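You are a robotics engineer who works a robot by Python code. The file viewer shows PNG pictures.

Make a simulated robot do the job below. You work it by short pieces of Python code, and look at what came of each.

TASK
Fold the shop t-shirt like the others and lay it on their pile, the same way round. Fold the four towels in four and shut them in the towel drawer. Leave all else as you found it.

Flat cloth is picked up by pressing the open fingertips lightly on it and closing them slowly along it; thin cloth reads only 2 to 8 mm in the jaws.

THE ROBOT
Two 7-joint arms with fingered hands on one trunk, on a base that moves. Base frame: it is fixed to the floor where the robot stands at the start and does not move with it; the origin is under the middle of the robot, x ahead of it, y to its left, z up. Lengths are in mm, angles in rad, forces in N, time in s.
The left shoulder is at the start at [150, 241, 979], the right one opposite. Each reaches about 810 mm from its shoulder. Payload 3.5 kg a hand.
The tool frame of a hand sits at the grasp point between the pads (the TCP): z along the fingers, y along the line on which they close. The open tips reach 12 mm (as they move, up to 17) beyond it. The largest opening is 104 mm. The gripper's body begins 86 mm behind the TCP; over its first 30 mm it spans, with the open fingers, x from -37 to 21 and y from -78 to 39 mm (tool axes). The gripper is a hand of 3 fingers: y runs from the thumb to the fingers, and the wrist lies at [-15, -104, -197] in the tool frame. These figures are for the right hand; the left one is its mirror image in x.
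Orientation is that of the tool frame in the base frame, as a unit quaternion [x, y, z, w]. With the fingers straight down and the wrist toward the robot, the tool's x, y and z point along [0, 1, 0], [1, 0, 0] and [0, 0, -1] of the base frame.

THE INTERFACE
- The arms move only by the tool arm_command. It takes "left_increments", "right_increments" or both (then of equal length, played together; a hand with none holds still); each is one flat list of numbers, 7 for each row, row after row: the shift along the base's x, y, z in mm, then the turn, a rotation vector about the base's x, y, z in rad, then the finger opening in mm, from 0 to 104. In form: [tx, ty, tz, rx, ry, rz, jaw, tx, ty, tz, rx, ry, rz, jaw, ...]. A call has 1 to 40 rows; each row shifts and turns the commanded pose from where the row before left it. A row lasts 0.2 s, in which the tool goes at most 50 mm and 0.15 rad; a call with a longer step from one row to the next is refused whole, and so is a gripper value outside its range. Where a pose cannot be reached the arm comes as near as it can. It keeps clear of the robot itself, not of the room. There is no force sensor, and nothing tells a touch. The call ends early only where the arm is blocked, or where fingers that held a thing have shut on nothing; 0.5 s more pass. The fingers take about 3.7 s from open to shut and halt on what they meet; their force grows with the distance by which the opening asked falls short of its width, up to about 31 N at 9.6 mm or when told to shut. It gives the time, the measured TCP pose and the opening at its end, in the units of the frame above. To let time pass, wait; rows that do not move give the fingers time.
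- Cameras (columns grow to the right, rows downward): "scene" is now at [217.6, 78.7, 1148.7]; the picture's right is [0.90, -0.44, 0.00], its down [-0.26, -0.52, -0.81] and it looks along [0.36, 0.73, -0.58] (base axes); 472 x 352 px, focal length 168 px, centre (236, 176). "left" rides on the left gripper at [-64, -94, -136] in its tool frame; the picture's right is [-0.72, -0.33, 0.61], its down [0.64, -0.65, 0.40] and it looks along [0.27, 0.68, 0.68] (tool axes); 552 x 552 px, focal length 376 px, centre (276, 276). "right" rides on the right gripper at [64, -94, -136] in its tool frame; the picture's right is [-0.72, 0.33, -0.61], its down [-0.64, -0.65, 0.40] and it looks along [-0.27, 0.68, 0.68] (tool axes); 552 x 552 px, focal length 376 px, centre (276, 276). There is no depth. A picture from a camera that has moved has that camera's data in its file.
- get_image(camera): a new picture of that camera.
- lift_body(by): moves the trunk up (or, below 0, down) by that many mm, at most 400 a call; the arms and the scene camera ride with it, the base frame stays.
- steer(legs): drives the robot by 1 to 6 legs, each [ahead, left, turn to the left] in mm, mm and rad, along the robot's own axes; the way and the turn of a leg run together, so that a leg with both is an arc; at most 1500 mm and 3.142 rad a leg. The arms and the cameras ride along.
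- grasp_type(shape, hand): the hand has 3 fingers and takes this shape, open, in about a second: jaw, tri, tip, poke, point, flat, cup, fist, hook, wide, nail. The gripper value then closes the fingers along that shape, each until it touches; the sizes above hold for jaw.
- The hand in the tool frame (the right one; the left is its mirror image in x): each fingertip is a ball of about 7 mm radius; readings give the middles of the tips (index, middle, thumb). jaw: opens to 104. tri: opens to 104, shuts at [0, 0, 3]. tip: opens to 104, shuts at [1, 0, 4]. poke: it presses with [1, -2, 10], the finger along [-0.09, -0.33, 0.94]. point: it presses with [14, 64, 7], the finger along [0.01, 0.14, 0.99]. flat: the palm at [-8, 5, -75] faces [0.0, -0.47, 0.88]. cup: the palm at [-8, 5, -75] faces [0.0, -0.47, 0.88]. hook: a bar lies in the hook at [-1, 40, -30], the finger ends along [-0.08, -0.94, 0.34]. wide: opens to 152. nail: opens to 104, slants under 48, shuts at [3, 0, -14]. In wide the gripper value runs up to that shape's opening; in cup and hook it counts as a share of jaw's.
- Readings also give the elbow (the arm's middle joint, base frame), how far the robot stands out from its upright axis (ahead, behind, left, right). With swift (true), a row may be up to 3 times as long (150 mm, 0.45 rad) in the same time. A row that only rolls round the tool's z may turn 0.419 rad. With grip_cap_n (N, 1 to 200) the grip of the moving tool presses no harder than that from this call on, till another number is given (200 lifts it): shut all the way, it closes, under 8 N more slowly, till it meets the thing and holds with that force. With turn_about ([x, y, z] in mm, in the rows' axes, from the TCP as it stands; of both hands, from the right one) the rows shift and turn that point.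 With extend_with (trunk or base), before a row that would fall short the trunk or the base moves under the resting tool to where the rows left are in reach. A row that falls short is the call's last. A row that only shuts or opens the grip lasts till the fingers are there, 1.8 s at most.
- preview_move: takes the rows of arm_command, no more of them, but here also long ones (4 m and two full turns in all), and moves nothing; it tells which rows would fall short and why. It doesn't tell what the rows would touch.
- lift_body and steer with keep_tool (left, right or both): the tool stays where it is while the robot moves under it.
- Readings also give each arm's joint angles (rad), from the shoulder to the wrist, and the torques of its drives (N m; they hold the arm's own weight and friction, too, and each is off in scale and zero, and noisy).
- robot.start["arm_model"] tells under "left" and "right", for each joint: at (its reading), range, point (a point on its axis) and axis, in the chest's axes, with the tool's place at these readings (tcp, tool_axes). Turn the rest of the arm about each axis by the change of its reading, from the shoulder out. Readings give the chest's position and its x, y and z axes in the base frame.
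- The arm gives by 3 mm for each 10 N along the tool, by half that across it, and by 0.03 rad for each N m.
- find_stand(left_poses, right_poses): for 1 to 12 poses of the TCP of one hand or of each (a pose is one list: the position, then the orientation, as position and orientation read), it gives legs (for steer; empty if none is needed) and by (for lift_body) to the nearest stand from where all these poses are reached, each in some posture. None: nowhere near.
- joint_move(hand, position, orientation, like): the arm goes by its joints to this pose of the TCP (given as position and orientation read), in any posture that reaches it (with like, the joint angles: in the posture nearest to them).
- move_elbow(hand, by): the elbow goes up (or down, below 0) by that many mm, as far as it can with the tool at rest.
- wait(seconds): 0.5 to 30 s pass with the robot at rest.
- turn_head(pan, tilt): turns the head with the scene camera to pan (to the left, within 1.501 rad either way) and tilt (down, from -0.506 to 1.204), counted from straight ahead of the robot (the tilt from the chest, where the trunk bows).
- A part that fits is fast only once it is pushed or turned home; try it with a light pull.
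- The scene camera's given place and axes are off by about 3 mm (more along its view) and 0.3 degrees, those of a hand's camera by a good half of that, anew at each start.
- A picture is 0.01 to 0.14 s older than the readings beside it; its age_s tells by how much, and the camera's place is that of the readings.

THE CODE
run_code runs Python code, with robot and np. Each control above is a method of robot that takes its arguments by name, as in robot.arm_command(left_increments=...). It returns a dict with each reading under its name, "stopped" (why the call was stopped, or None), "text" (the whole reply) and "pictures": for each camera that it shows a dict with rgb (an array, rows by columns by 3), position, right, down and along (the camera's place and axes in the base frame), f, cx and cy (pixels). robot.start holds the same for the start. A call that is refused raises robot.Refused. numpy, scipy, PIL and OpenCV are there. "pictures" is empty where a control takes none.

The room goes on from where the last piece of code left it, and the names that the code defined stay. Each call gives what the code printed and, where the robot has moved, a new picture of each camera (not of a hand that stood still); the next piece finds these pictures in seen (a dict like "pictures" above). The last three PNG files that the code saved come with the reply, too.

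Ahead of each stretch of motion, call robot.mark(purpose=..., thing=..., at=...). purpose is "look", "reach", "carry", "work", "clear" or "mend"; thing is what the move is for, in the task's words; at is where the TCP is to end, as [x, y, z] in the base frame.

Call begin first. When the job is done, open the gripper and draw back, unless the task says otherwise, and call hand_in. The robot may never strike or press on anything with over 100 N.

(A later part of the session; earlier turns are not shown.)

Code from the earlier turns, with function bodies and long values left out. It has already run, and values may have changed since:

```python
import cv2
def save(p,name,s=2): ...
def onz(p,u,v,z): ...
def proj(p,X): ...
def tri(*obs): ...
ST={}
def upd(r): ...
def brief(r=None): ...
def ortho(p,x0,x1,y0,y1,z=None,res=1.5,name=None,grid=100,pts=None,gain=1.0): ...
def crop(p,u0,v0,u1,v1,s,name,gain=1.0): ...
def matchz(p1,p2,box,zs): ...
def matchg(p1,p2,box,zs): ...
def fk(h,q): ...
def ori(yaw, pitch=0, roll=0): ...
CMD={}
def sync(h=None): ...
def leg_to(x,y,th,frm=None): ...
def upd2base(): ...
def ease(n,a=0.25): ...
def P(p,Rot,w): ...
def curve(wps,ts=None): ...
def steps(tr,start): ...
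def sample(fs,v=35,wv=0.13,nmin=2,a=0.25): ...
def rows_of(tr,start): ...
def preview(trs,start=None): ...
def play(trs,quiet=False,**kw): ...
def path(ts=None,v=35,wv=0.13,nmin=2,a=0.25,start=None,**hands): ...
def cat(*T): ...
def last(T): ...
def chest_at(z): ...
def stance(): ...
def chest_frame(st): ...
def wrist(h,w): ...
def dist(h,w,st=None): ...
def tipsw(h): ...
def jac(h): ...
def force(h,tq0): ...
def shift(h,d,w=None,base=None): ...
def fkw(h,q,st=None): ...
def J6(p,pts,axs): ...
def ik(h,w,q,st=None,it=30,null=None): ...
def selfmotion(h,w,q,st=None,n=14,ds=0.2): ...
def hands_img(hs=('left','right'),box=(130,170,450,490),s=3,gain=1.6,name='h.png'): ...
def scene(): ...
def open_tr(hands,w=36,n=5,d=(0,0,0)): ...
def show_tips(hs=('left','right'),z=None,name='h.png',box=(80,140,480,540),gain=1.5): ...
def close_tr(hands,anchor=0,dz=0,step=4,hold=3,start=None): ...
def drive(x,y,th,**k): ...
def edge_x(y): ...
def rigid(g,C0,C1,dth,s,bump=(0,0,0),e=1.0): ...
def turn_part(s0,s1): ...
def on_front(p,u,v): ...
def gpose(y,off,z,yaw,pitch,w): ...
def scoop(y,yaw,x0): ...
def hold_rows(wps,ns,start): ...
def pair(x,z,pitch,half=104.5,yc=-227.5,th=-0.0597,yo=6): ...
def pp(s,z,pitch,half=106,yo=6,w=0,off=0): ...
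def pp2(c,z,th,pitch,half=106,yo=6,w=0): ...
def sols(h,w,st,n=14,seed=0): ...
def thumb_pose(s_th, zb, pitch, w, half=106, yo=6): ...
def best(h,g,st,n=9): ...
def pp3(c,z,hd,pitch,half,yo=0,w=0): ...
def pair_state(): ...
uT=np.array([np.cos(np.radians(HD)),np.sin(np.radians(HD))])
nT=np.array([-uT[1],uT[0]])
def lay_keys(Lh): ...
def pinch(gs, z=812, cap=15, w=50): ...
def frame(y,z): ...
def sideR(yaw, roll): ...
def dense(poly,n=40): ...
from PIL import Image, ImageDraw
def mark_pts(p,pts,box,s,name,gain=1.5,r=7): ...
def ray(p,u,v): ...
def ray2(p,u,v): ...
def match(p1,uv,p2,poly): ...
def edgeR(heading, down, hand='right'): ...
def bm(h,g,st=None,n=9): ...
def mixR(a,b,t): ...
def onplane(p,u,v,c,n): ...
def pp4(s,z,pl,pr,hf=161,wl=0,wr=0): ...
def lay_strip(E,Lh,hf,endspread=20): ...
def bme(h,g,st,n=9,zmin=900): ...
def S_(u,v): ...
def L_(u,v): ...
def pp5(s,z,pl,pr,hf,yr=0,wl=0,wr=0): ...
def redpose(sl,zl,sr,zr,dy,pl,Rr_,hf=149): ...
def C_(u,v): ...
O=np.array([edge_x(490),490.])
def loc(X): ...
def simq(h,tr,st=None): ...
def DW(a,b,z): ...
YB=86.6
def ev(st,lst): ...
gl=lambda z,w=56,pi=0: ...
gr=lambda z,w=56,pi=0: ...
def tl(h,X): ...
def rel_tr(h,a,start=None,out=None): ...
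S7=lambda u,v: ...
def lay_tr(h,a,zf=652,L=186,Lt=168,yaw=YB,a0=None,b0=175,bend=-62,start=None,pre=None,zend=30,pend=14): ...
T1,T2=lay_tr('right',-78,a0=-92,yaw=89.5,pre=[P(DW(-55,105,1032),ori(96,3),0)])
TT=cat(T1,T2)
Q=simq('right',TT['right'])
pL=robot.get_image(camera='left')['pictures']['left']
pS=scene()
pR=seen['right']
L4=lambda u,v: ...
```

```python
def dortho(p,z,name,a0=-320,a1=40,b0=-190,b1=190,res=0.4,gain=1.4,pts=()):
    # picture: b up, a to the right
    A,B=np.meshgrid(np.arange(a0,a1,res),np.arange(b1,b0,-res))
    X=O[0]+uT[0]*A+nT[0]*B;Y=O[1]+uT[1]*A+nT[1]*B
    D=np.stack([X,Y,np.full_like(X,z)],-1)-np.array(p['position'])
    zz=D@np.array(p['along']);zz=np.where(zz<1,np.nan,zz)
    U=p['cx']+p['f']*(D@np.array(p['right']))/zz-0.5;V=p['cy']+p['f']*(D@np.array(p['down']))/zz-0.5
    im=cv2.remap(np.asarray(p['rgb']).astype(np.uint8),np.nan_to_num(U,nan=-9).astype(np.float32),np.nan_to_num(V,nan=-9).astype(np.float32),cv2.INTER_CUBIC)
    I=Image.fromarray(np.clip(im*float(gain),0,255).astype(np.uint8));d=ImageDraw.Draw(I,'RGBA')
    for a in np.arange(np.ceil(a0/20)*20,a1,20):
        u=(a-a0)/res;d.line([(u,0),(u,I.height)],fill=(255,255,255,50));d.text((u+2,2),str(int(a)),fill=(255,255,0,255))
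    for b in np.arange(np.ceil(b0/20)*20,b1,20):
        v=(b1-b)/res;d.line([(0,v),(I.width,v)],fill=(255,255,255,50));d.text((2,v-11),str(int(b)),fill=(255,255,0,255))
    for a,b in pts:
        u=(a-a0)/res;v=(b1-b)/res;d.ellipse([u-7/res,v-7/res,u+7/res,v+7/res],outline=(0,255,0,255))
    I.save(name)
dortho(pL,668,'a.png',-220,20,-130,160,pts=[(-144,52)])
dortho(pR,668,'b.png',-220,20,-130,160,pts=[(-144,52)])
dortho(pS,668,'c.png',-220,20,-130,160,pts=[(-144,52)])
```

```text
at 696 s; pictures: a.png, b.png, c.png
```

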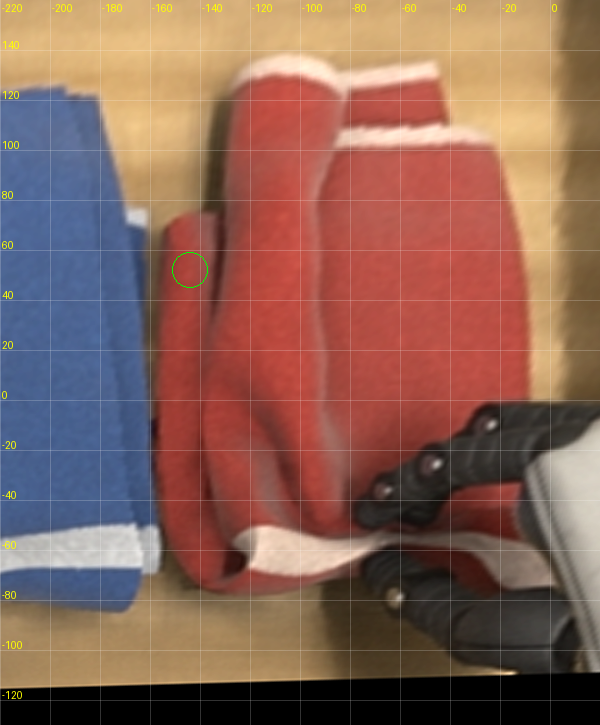

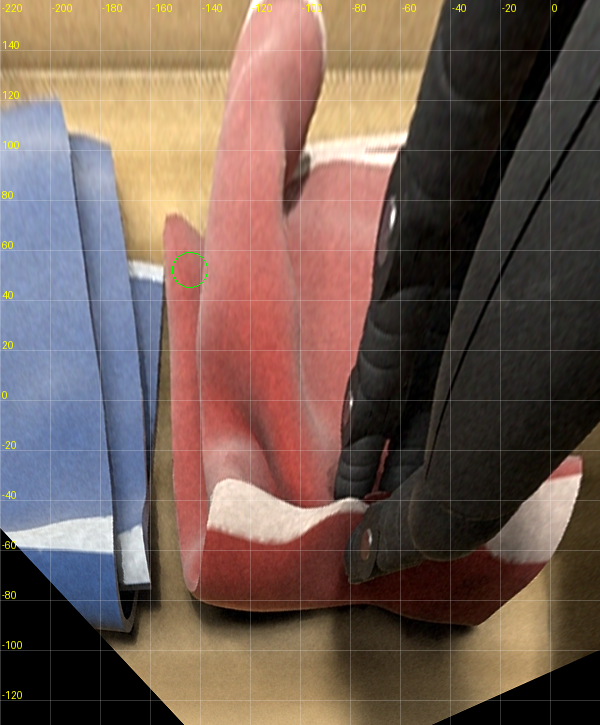

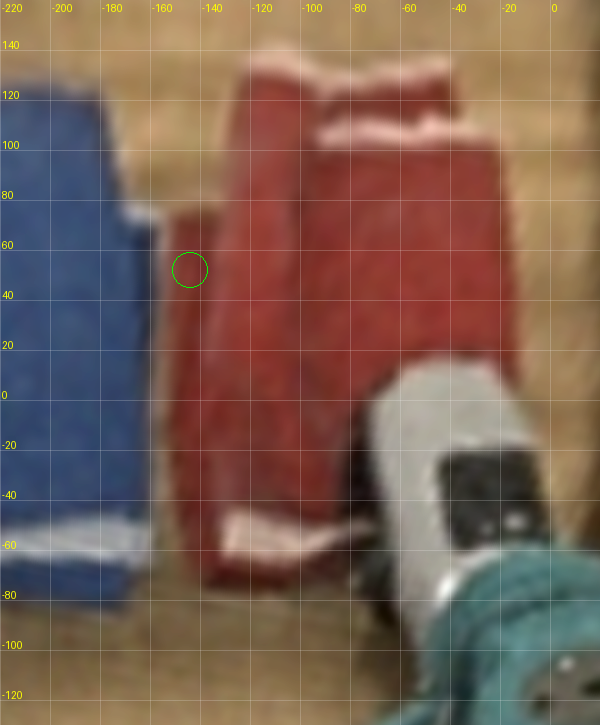

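```python
YP=14
T=path(left=[P(DW(-255,15,870),ori(24,0),26),P(DW(-160,50,760),ori(YP,0),6),P(DW(-149,53,692),ori(YP,0),0)],v=34,ts=[0,0.4,0.78,1])
T=cat(T,path(left=[P(DW(-148,53,671),ori(YP,0),0)],v=7,start=last(T)))
assert preview(T)
robot.mark(purpose='mend',thing='red towel: pin its lower half',at=[float(x) for x in DW(-148,53,671)])
r=play(T)
pR=robot.get_image(camera='right')['pictures']['right']
crop(pR,100,60,380,480,3,'b.png',gain=1.7)
```

```text
preview(21 rows,k=1): every row is in reach
left p [409.9 551.1 671.7] err [ 0.7 -0.6  0.7] rot 0.007 w 0.0 tips [[-4.3, 2.8, 3.5], [11.0, 3.3, 2.3], [3.2, -1.7, 1.5]] 
   q [1.232, 0.094, -1.728, 0.789, 1.686, -0.482, -0.55] tq [12.74, -1.74, 2.89, 0.34, 0.19, 0.08, 0.08] el [110.0, 393.0, 1006.0]
at 700 s; pictures: scene, left, b.png
```

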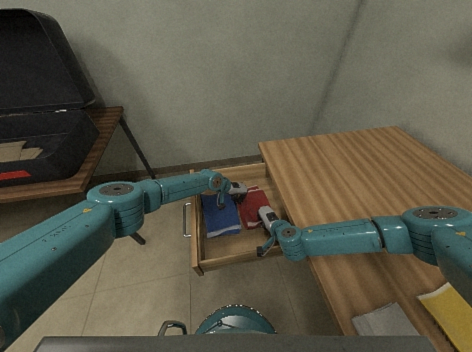

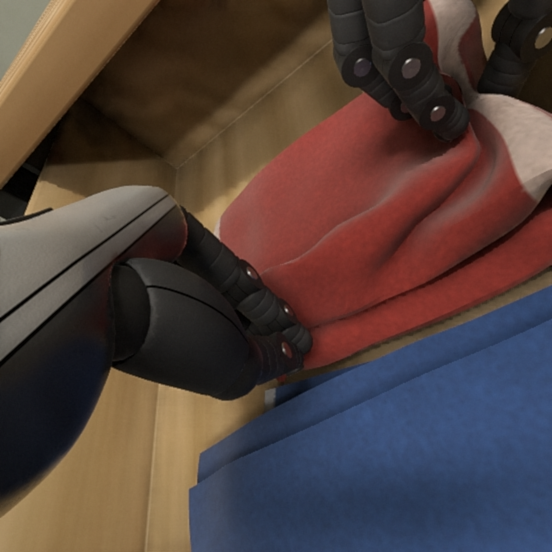

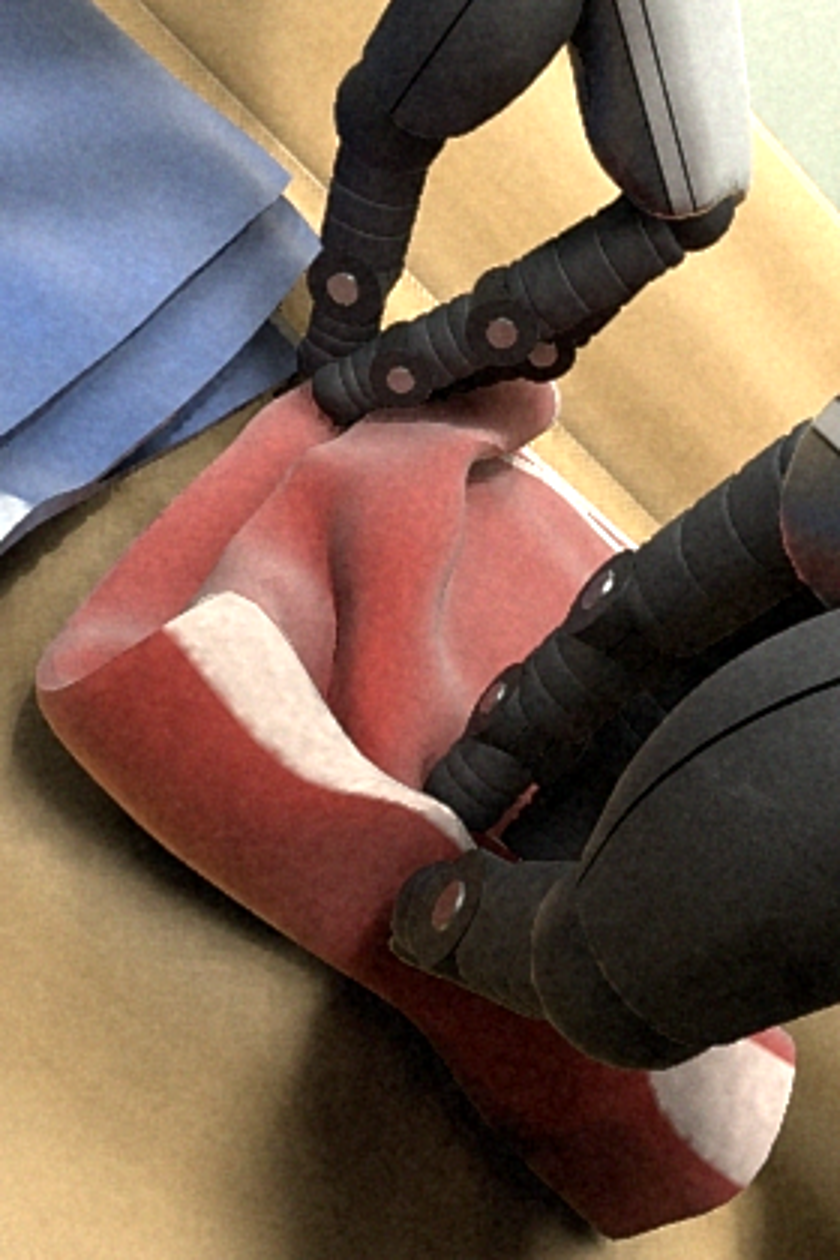

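```python
T0=path(left=[P(DW(-148,53,668),ori(YP,0),0)],nmin=2)
T=path(right=[P(DW(-78,-80,688),ori(89.5,6),0),P(DW(-77,-97,685),ori(89.5,-1),0)],v=7)
assert preview(T)
r=play(T0)
robot.mark(purpose='mend',thing='red towel: pull the fold taut',at=[float(x) for x in DW(-77,-97,685)])
r=play(T,grip_cap_n=20)
pR=robot.get_image(camera='right')['pictures']['right'];pL=robot.get_image(camera='left')['pictures']['left'];pS=scene()
crop(pR,100,60,380,480,3,'b.png',gain=1.7)
dortho(pS,668,'c.png',-220,20,-130,160,pts=[(-144,52)])
```

```text
preview(7 rows,k=1): every row is in reach
left p [409.7 550.8 668.1] err [ 0.5 -0.9  0.1] rot 0.005 w 0.0 tips [[-4.3, 2.8, 3.5], [11.0, 3.3, 2.3], [2.8, -1.4, 2.2]] 
   q [1.222, 0.086, -1.719, 0.768, 1.693, -0.483, -0.574] tq [13.51, -1.37, 3.28, 0.96, 0.07, 0.34, 0.16] el [112.0, 391.0, 1003.0]
right p [471.7 397.3 685.1] err [ 0.6 -0.4  0.1] rot 0.005 w 5.0 tips [[5.1, 10.9, 3.9], [-10.3, 10.5, 4.2], [0.5, -10.1, 2.8]] 
   q [1.248, 0.604, -1.97, 1.885, 0.194, -1.04, 1.639] tq [9.2, 1.96, 3.6, 3.13, -0.25, 0.11, 0.05] el [712.0, 205.0, 1022.0]
at 705 s; pictures: scene, right, left, b.png, c.png
```

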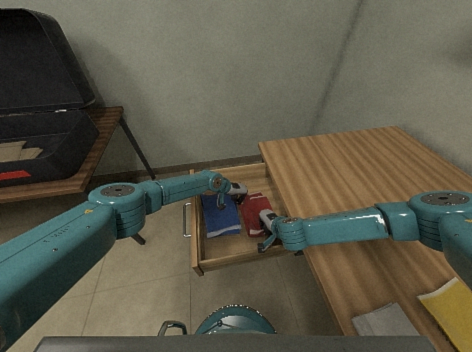

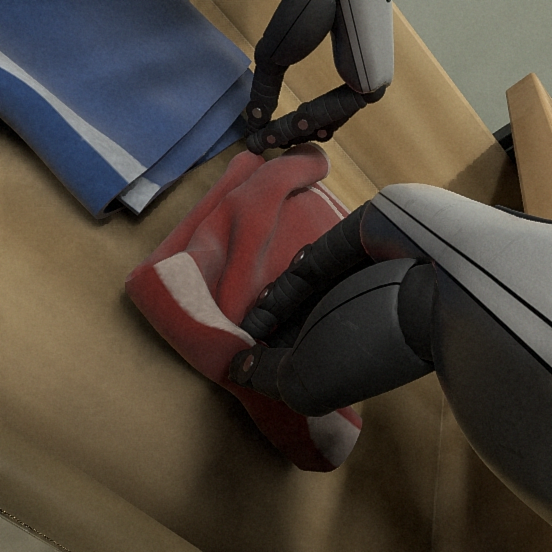

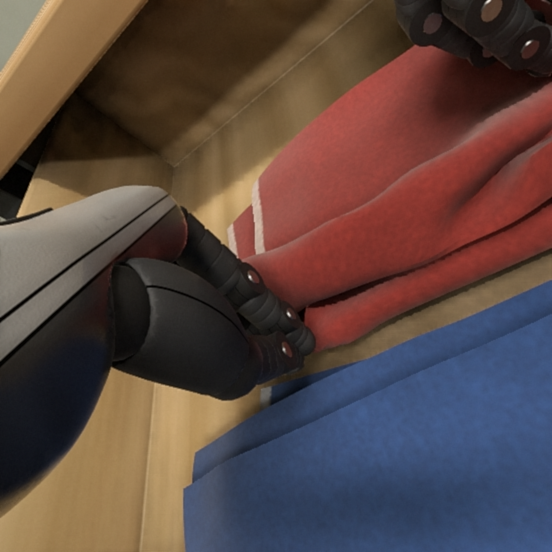

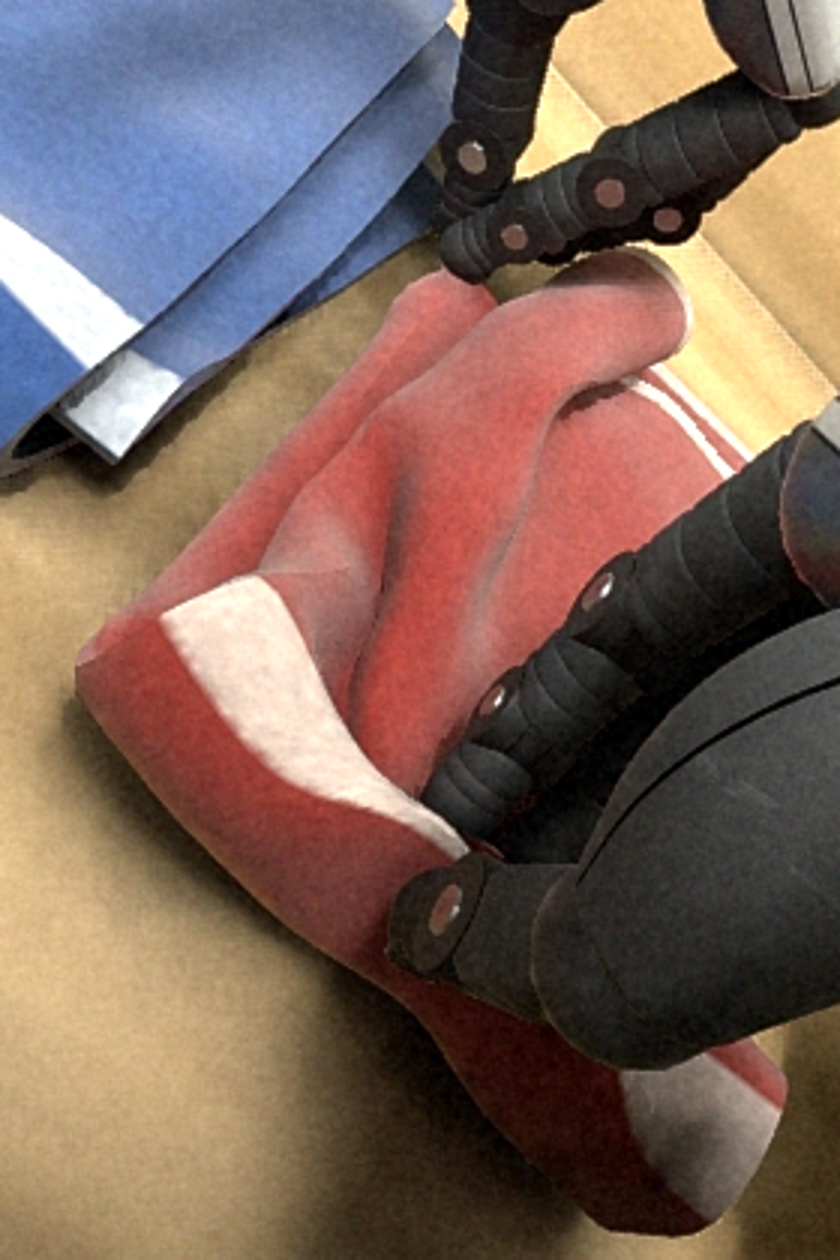

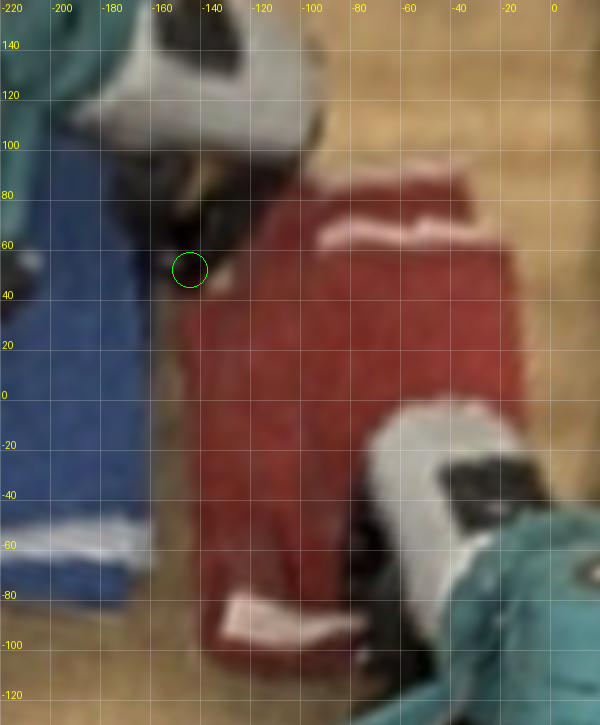

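```python
Rs=ori(16,-8)
T=path(left=[P(DW(-148,52,700),ori(15,-2),12),P(DW(-122,44,714),Rs,56),P(DW(-113,42,700),Rs,60)],nmin=11,ts=[0,0.25,0.85,1],a=0.15)
T=cat(T,path(left=[P(DW(-113,42,685),Rs,60)],v=8,start=last(T)))
assert preview(cat(T,path(left=[P(DW(-170,42,686),Rs,60)],v=12,start=last(T))))
robot.mark(purpose='mend',thing='red towel: stroke the pleat flat',at=[float(x) for x in DW(-170,42,686)])
r=play(T)
pR=robot.get_image(camera='right')['pictures']['right']
crop(pR,100,60,380,380,3,'b.png',gain=1.7)
```

```text
preview(20 rows,k=1): every row is in reach
left p [444.1 537.3 684.7] err [ 0.7 -1.3 -0.3] rot 0.004 w 58.1 tips [[-5.6, 37.3, 4.4], [10.7, 36.7, 4.2], [0.0, -37.0, 3.5]] 
   q [1.26, -0.101, -1.712, 0.6, 1.566, -0.649, -0.394] tq [14.53, -3.21, 2.47, 0.23, 0.23, 0.38, 0.14] el [167.0, 378.0, 1017.0]
at 711 s; pictures: scene, left, b.png
```

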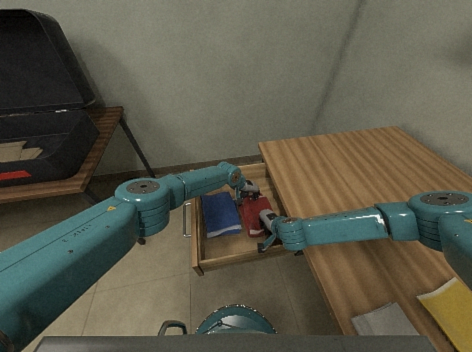

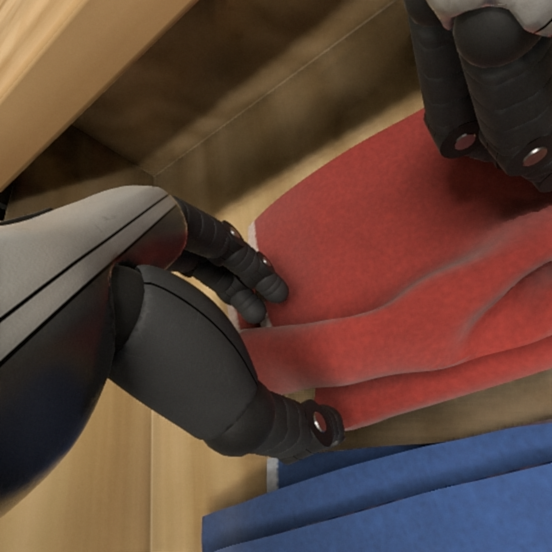

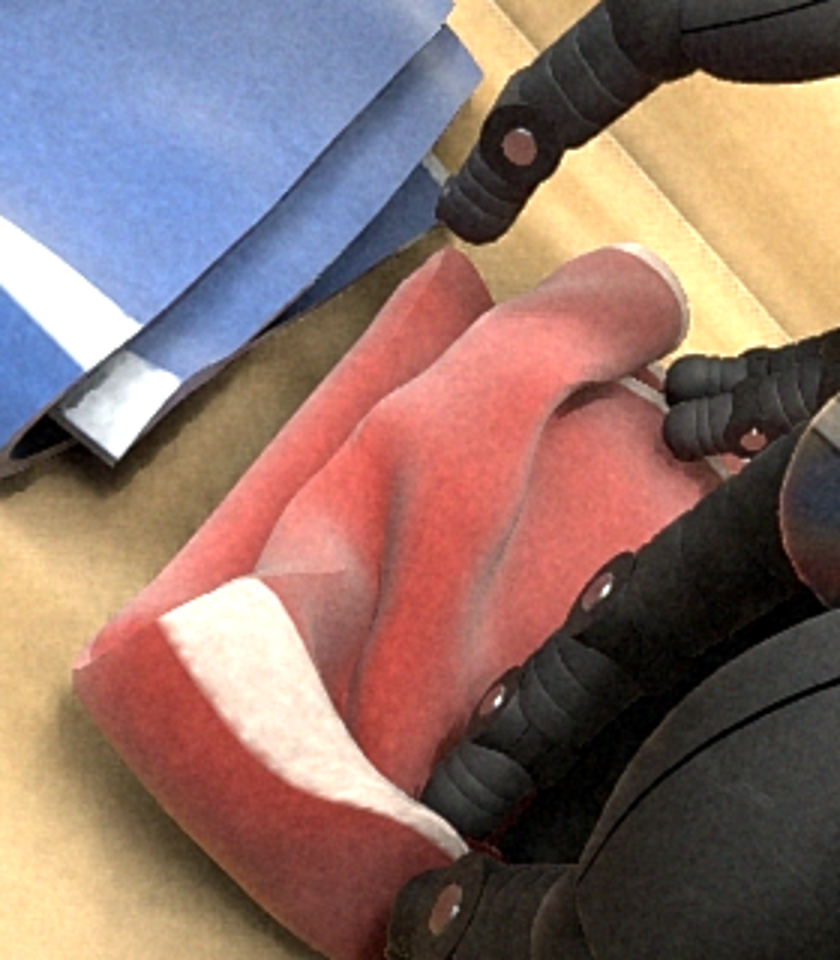

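```python
T=path(left=[P(DW(-130,41,682.5),Rs,60),P(DW(-172,40,685),Rs,60)],v=11,ts=[0,0.35,1])
r=play(T)
pR=robot.get_image(camera='right')['pictures']['right']
crop(pR,100,60,380,380,3,'b.png',gain=1.7)
dortho(scene(),668,'c.png',-220,20,-130,160)
```

```text
left p [385.2 539.3 684.8] err [ 0.8 -0.8 -0.2] rot 0.007 w 58.2 tips [[-5.6, 37.3, 4.4], [10.7, 36.7, 4.2], [0.0, -37.0, 3.5]] 
   q [1.26, 0.162, -1.688, 0.963, 1.389, -0.651, -0.227] tq [13.58, -1.71, 4.55, 0.66, 0.14, 0.24, 0.1] el [91.0, 402.0, 1015.0]
at 713 s; pictures: scene, left, b.png, c.png
```

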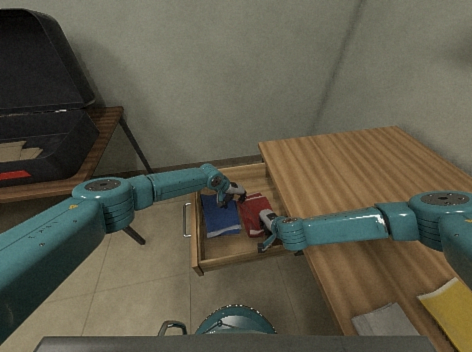

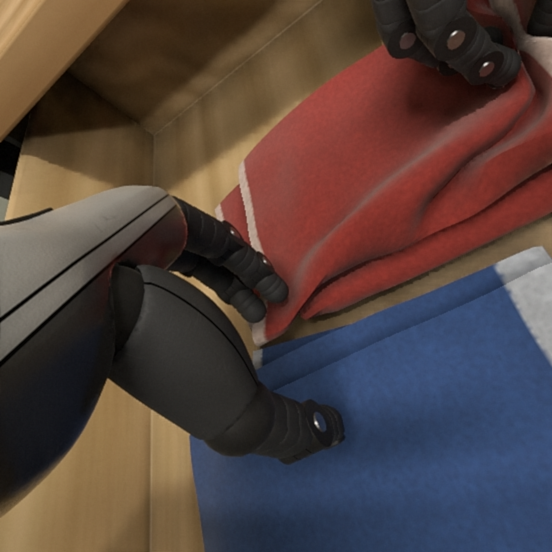

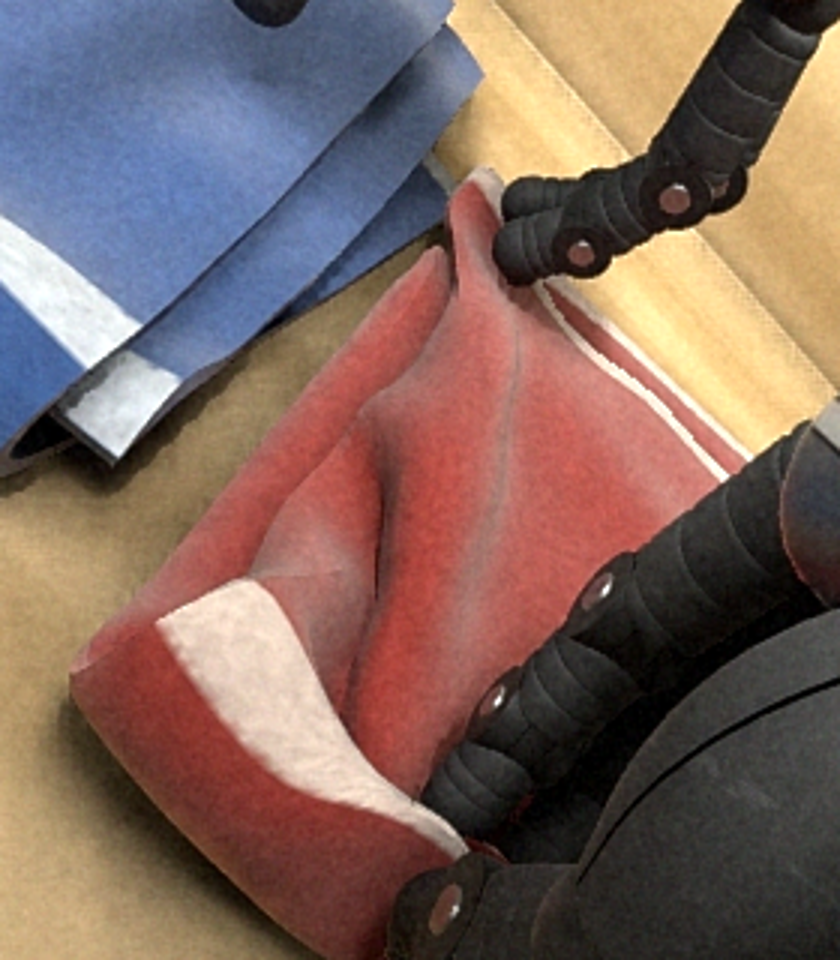

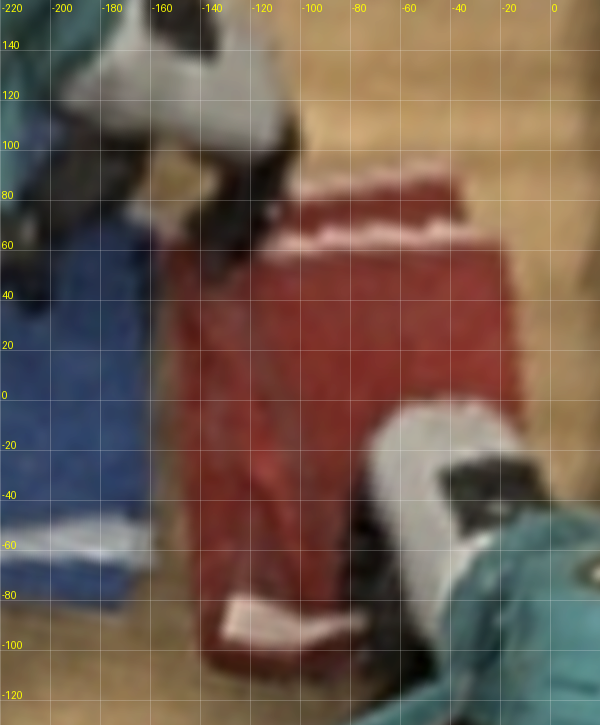

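```python
cR=CMD['right'];cL=CMD['left']
T1=path(right=[P(DW(-77,-103,685),ori(89.5,-4),32)],left=[cL],nmin=5)
T2=path(right=[P(DW(-77,-102,722),ori(90,-4),40),P(DW(-72,-85,830),ori(100,-2),52),P(DW(-45,-60,930),ori(122,0),56)],
        left=[P(DW(-180,40,720),Rs,60),P(DW(-230,10,830),ori(10,-3),58),P(DW(-275,-40,925),ori(5,0),56)],v=34,ts=[0,0.22,0.62,1],start=last(T1))
TT=cat(T1,T2)
assert preview(TT)
robot.mark(purpose='clear',thing='red towel',at=[float(x) for x in DW(-45,-60,930)])
r=play(TT)
pS=scene()
dortho(pS,668,'c.png',-320,20,-150,160,res=0.45)
```

```text
preview(18 rows,k=1): every row is in reach
right p [506.  432.5 930.1] err [ 0.7 -0.3  0.1] rot 0.002 w 54.9 tips [[6.1, 34.2, 4.2], [-11.1, 35.0, 4.7], [0.0, -35.9, 2.1]] 
   q [1.955, 0.899, -1.932, 2.105, 1.264, -0.756, 0.546] tq [9.78, -0.88, 5.14, -0.17, -0.05, 0.38, 0.07] el [775.0, 168.0, 1191.0]
left p [277.7 465.6 925.2] err [ 0.8 -0.8  0.2] rot 0.006 w 57.2 tips [[-5.9, 34.5, 3.4], [11.1, 34.3, 3.7], [0.0, -37.0, 3.5]] 
   q [1.644, 0.838, -1.571, 2.023, 1.515, -0.892, -0.059] tq [11.83, -0.2, 5.63, 0.13, 0.09, 0.39, 0.2] el [-99.0, 404.0, 1135.0]
at 717 s; pictures: scene, right, left, c.png
```

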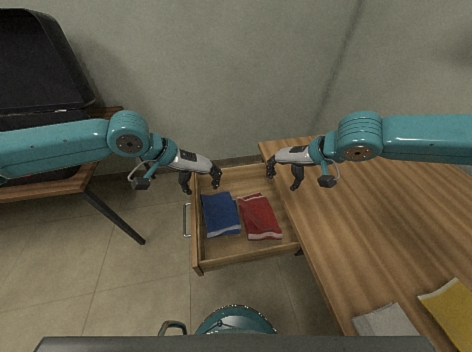

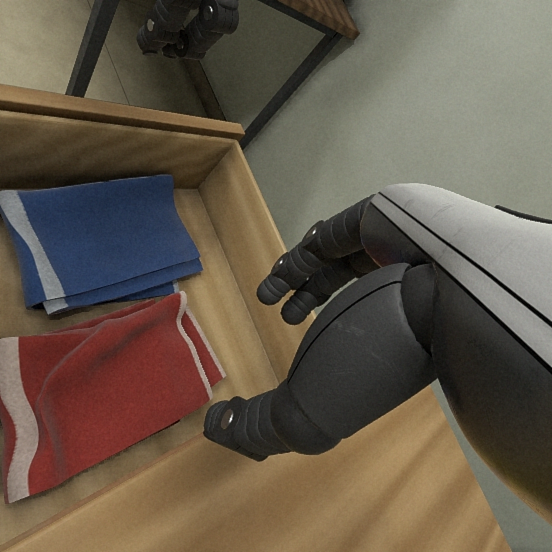

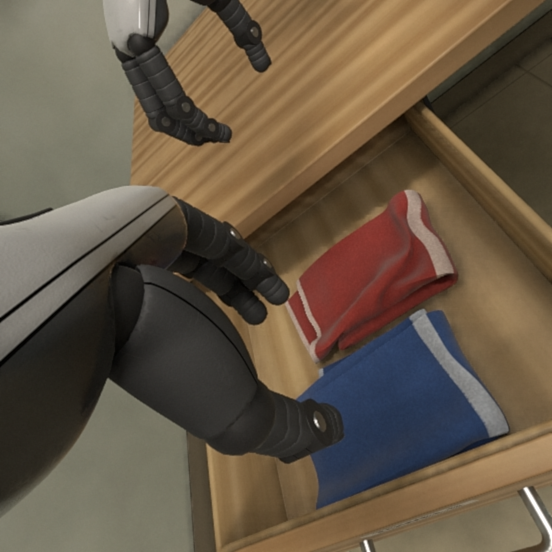

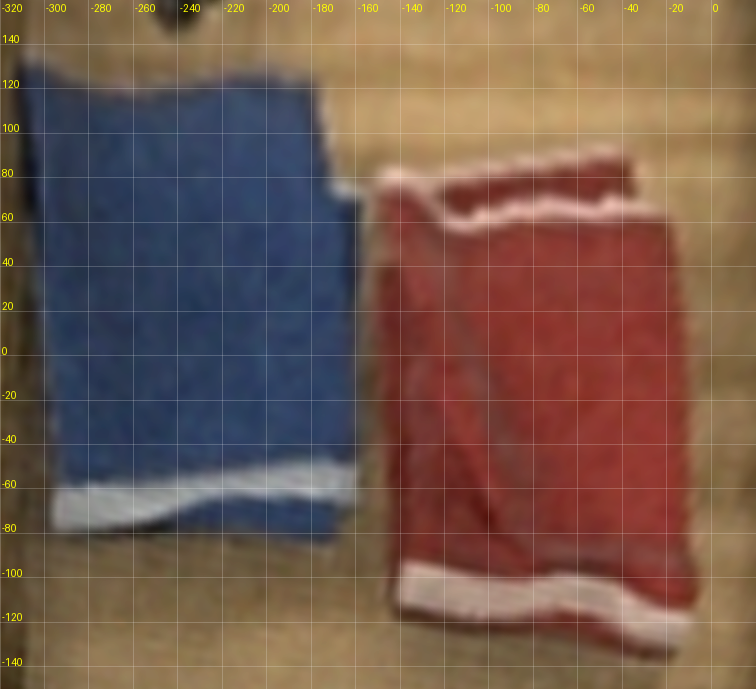

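```python
pL=seen['left'];pR=seen['right']
crop(pL,270,170,480,380,5,'a.png',gain=1.7)
crop(pR,0,270,250,520,4,'b.png',gain=1.7)
for n,a,b in(('far fold corner',(316,360),(182,293)),('stripe open',(410,190),(8,500)),('stripe fold',(446,274),(8,339)),('top outer open corner',(298,280),(211,399))):
    X,e=tri((pL,*a),(pR,*b));print(n,loc(X),e)
```

```text
far fold corner [-149.7   71.7  675.1] [array([-0.,  0.]), array([-0.,  0.])]
stripe open [ -19.3 -133.2  686.9] [array([ 3.6, -1.7]), array([ 7.2, -2.5])]
stripe fold [-141.5 -109.   682.1] [array([ 0.5, -0.1]), array([ 0.7, -0.1])]
top outer open corner [-19.9  62.8 667.3] [array([ 0.6, -0.1]), array([ 0.7, -0.2])]
at 717 s; pictures: a.png, b.png
```

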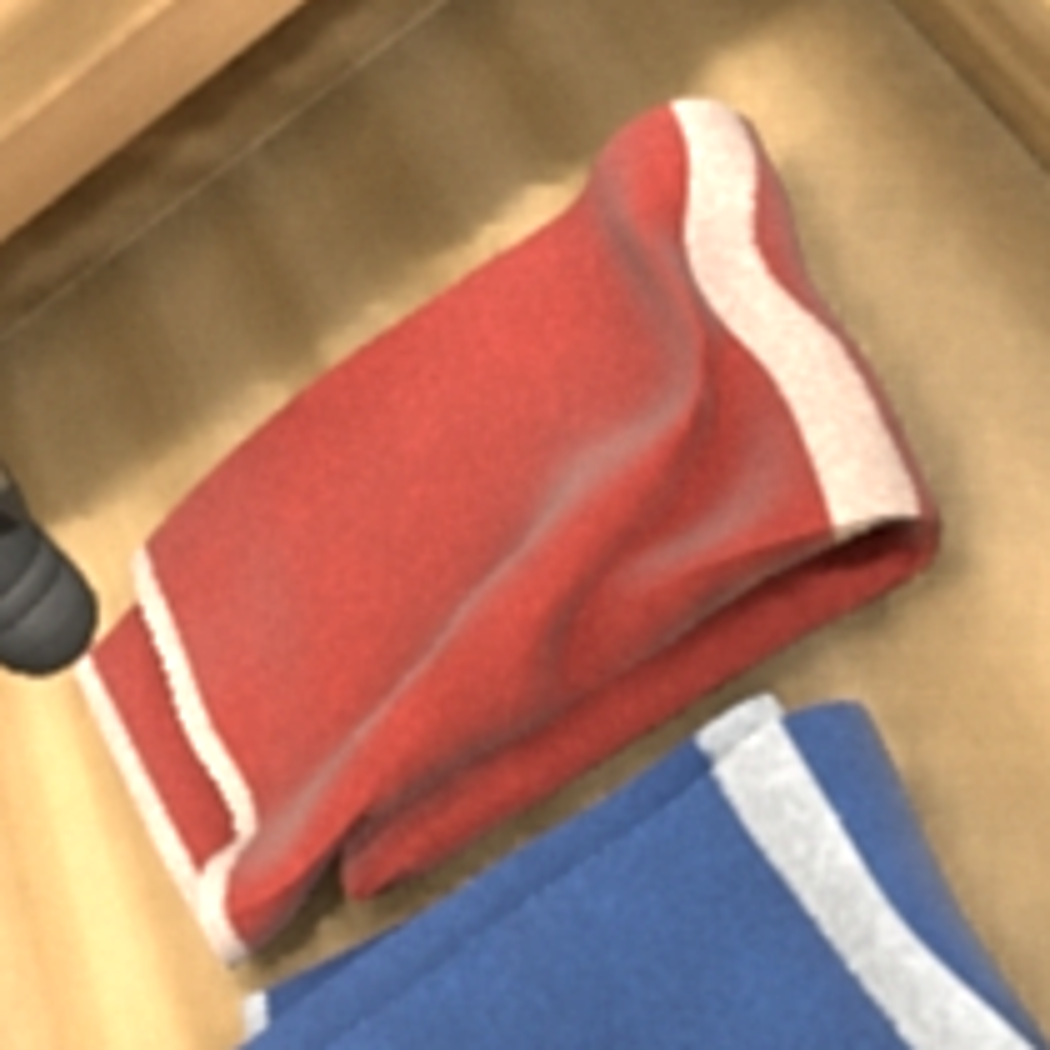

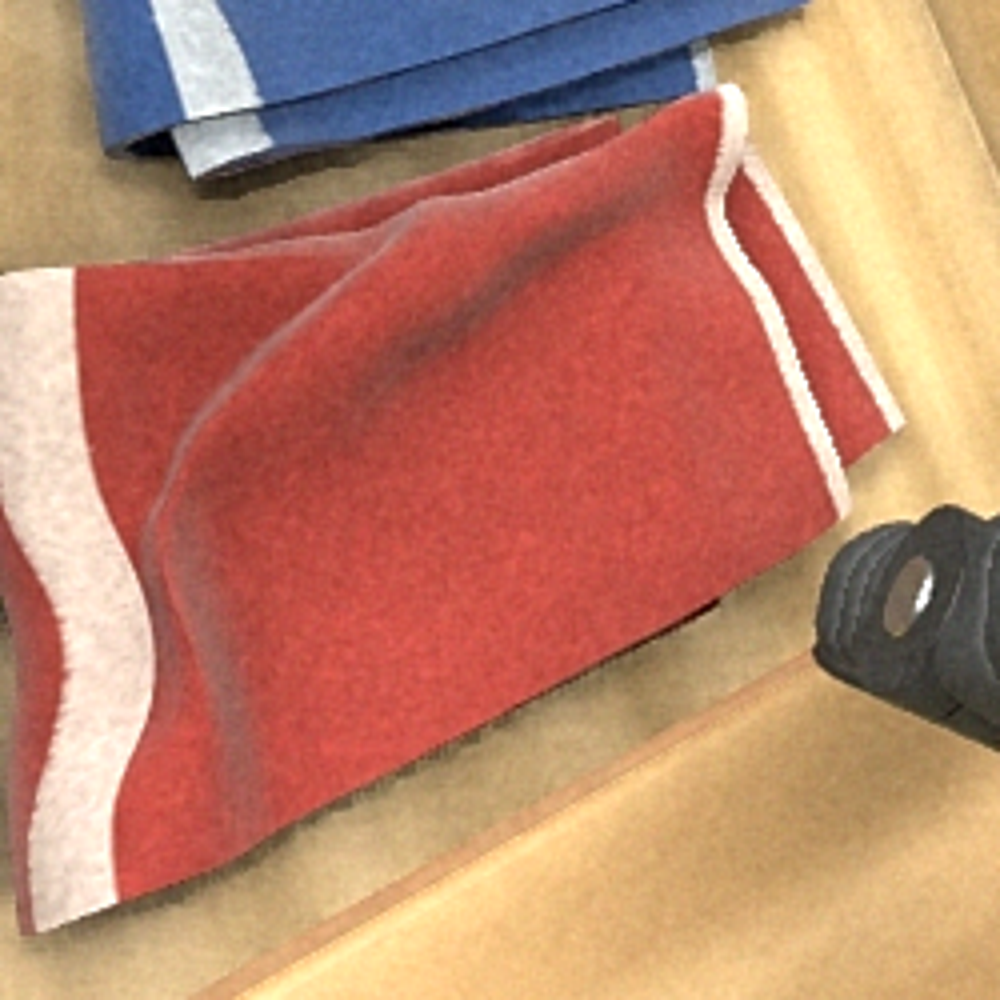

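```python
robot.mark(purpose='reach',thing='white and yellow towels',at=[618,-36,816])
r=drive(260,2,0.2)
pS=scene()
ortho(pS,480,940,-360,180,z=809,res=0.6,name='o1.png',grid=20,gain=1.3)
```

```text
left [686.7 182.7 925.2] [ 0.965  0.263  0.001 -0.002] w 57.1 q [1.646, 0.836, -1.571, 2.021, 1.517, -0.894, -0.059] el [471.0, 497.0, 1135.0]
right [754.  -37.6 930.2] [ 0.282  0.959  0.001 -0.001] w 54.9 q [1.953, 0.899, -1.93, 2.107, 1.262, -0.754, 0.548] el [629.0, -394.0, 1191.0]
base [257.4, 3.7, 0.194] chest [ 318.9   13.5 1159.4] t 719.7
stance [ 259.81     1.871    0.194 1159.4  ]
at 720 s; pictures: scene, right, left, o1.png
```

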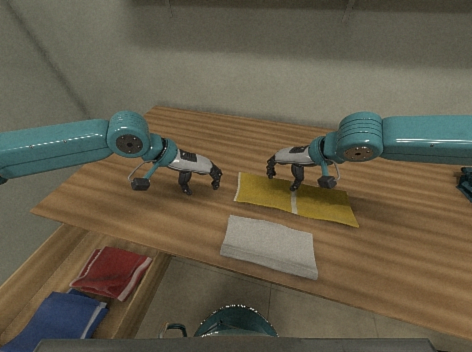

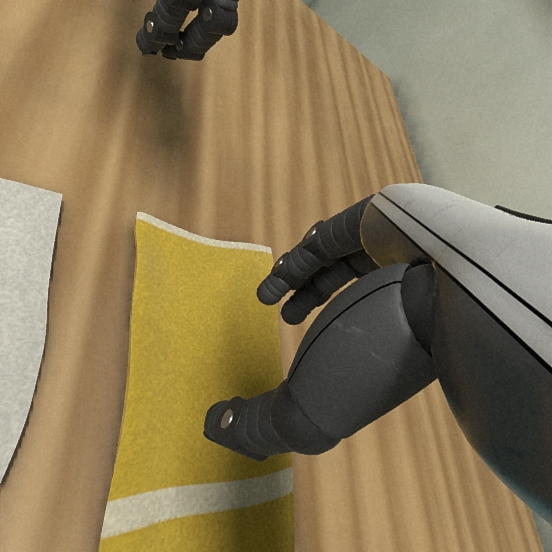

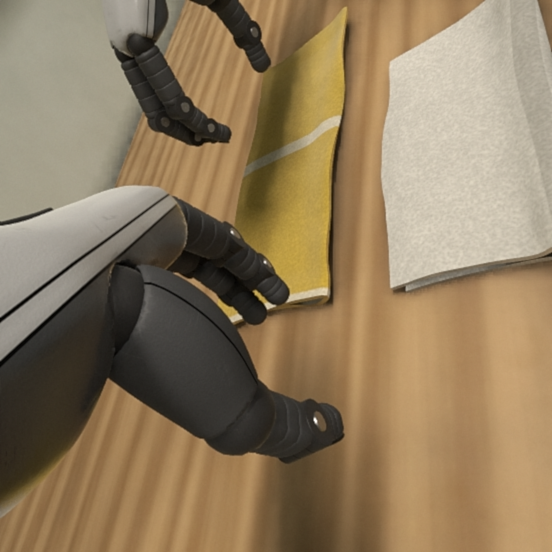

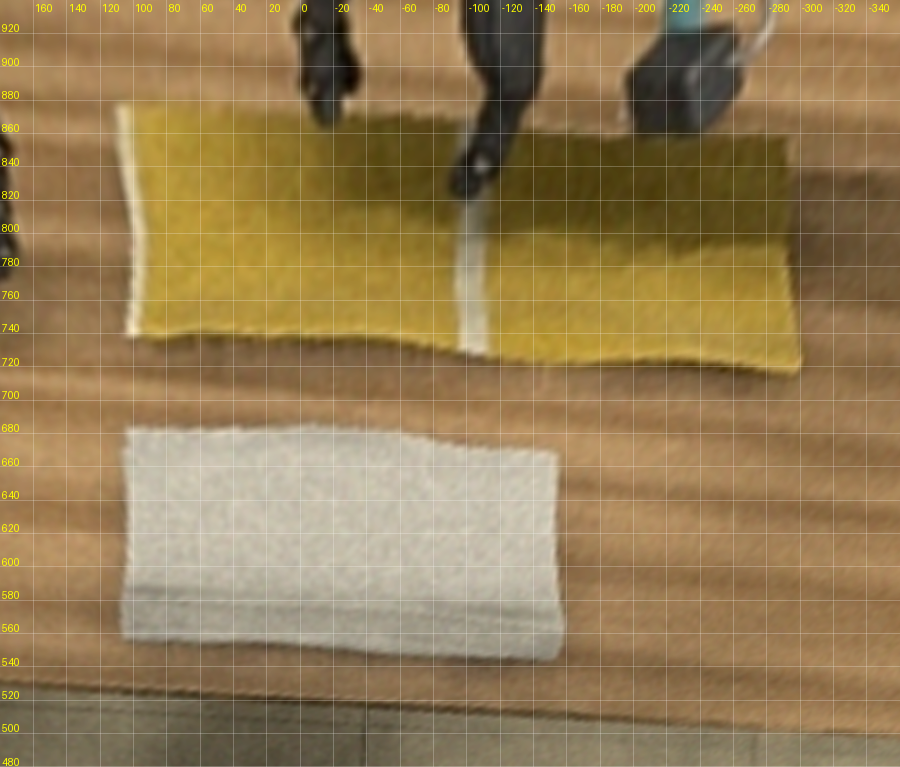

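```python
RW=ori(-92,0);RY=ori(88.5,0);cW=(616,-37);cY=(798,-81)
T=path(left=[P([628,0,888],ori(-86,0),66),P([*cW,827],RW,68)],right=[P([790,-73,885],ori(82,0),66),P([*cY,827],RY,68)],v=32,ts=[0,0.68,1])
T=cat(T,path(left=[P([*cW,815.5],RW,68)],right=[P([*cY,815.5],RY,68)],v=5,start=last(T)))
assert preview(T)
robot.mark(purpose='reach',thing='white and yellow towels, pinch at the midline',at=[616,-37,816])
play(T,quiet=True,grip_cap_n=15)
print({h:ST[h]['p'] for h in('left','right')})
play(close_tr(('left','right'),anchor=0,dz=1),grip_cap_n=15)
```

```text
preview(17 rows,k=1): every row is in reach
{'left': array([616. , -37.5, 817.3]), 'right': array([798.7, -80.3, 818.1])}
left p [615.4 -37.6 817.8] err [-0.6 -0.6  1.3] rot 0.002 w 13.3 tips [[-5.5, 13.1, 3.2], [10.5, 14.6, 3.3], [-0.6, -5.8, 1.6]] 
   q [1.443, 0.178, -1.726, 1.754, 1.395, -0.794, -0.248] tq [11.23, -0.97, 5.01, 0.8, 0.11, 0.26, 0.11] el [569.0, 334.0, 1064.0]
right p [798.  -80.5 817.8] err [0.  0.5 1.3] rot 0.003 w 16.1 tips [[5.0, 13.0, 2.9], [-12.0, 14.4, 2.9], [1.2, -9.5, 0.9]] 
   q [1.58, 0.85, -1.806, 1.578, 1.983, -0.728, -0.901] tq [9.83, 1.42, 4.14, 0.22, 0.03, 0.14, 0.04] el [637.0, -381.0, 1114.0]
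at 729 s; pictures: scene, right, left
```

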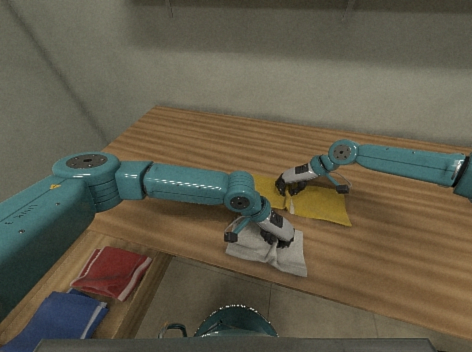

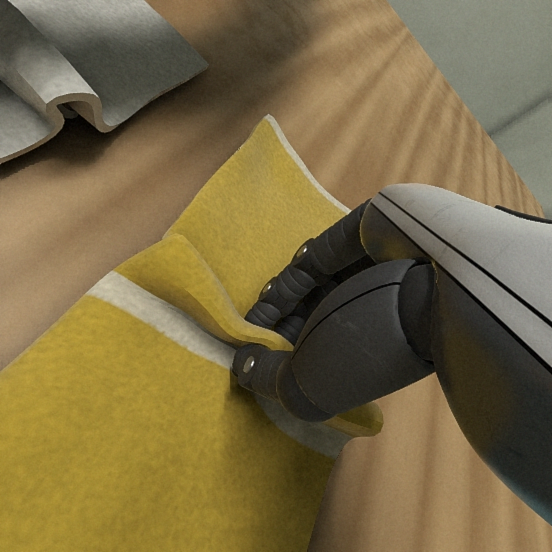

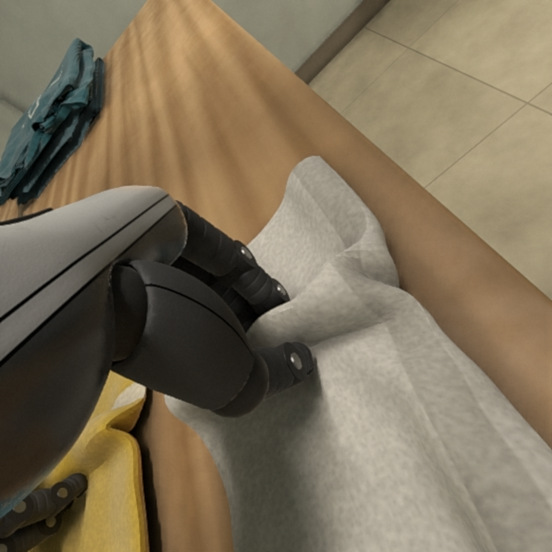

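```python
crop(seen['right'],0,0,230,190,5,'a.png',gain=1.8)
crop(seen['left'],230,130,480,420,4,'b.png',gain=1.4)
ortho(scene(),480,940,-360,180,z=809,res=0.6,name='o1.png',grid=20,gain=1.3)
```

```text
at 729 s; pictures: a.png, b.png, o1.png
```

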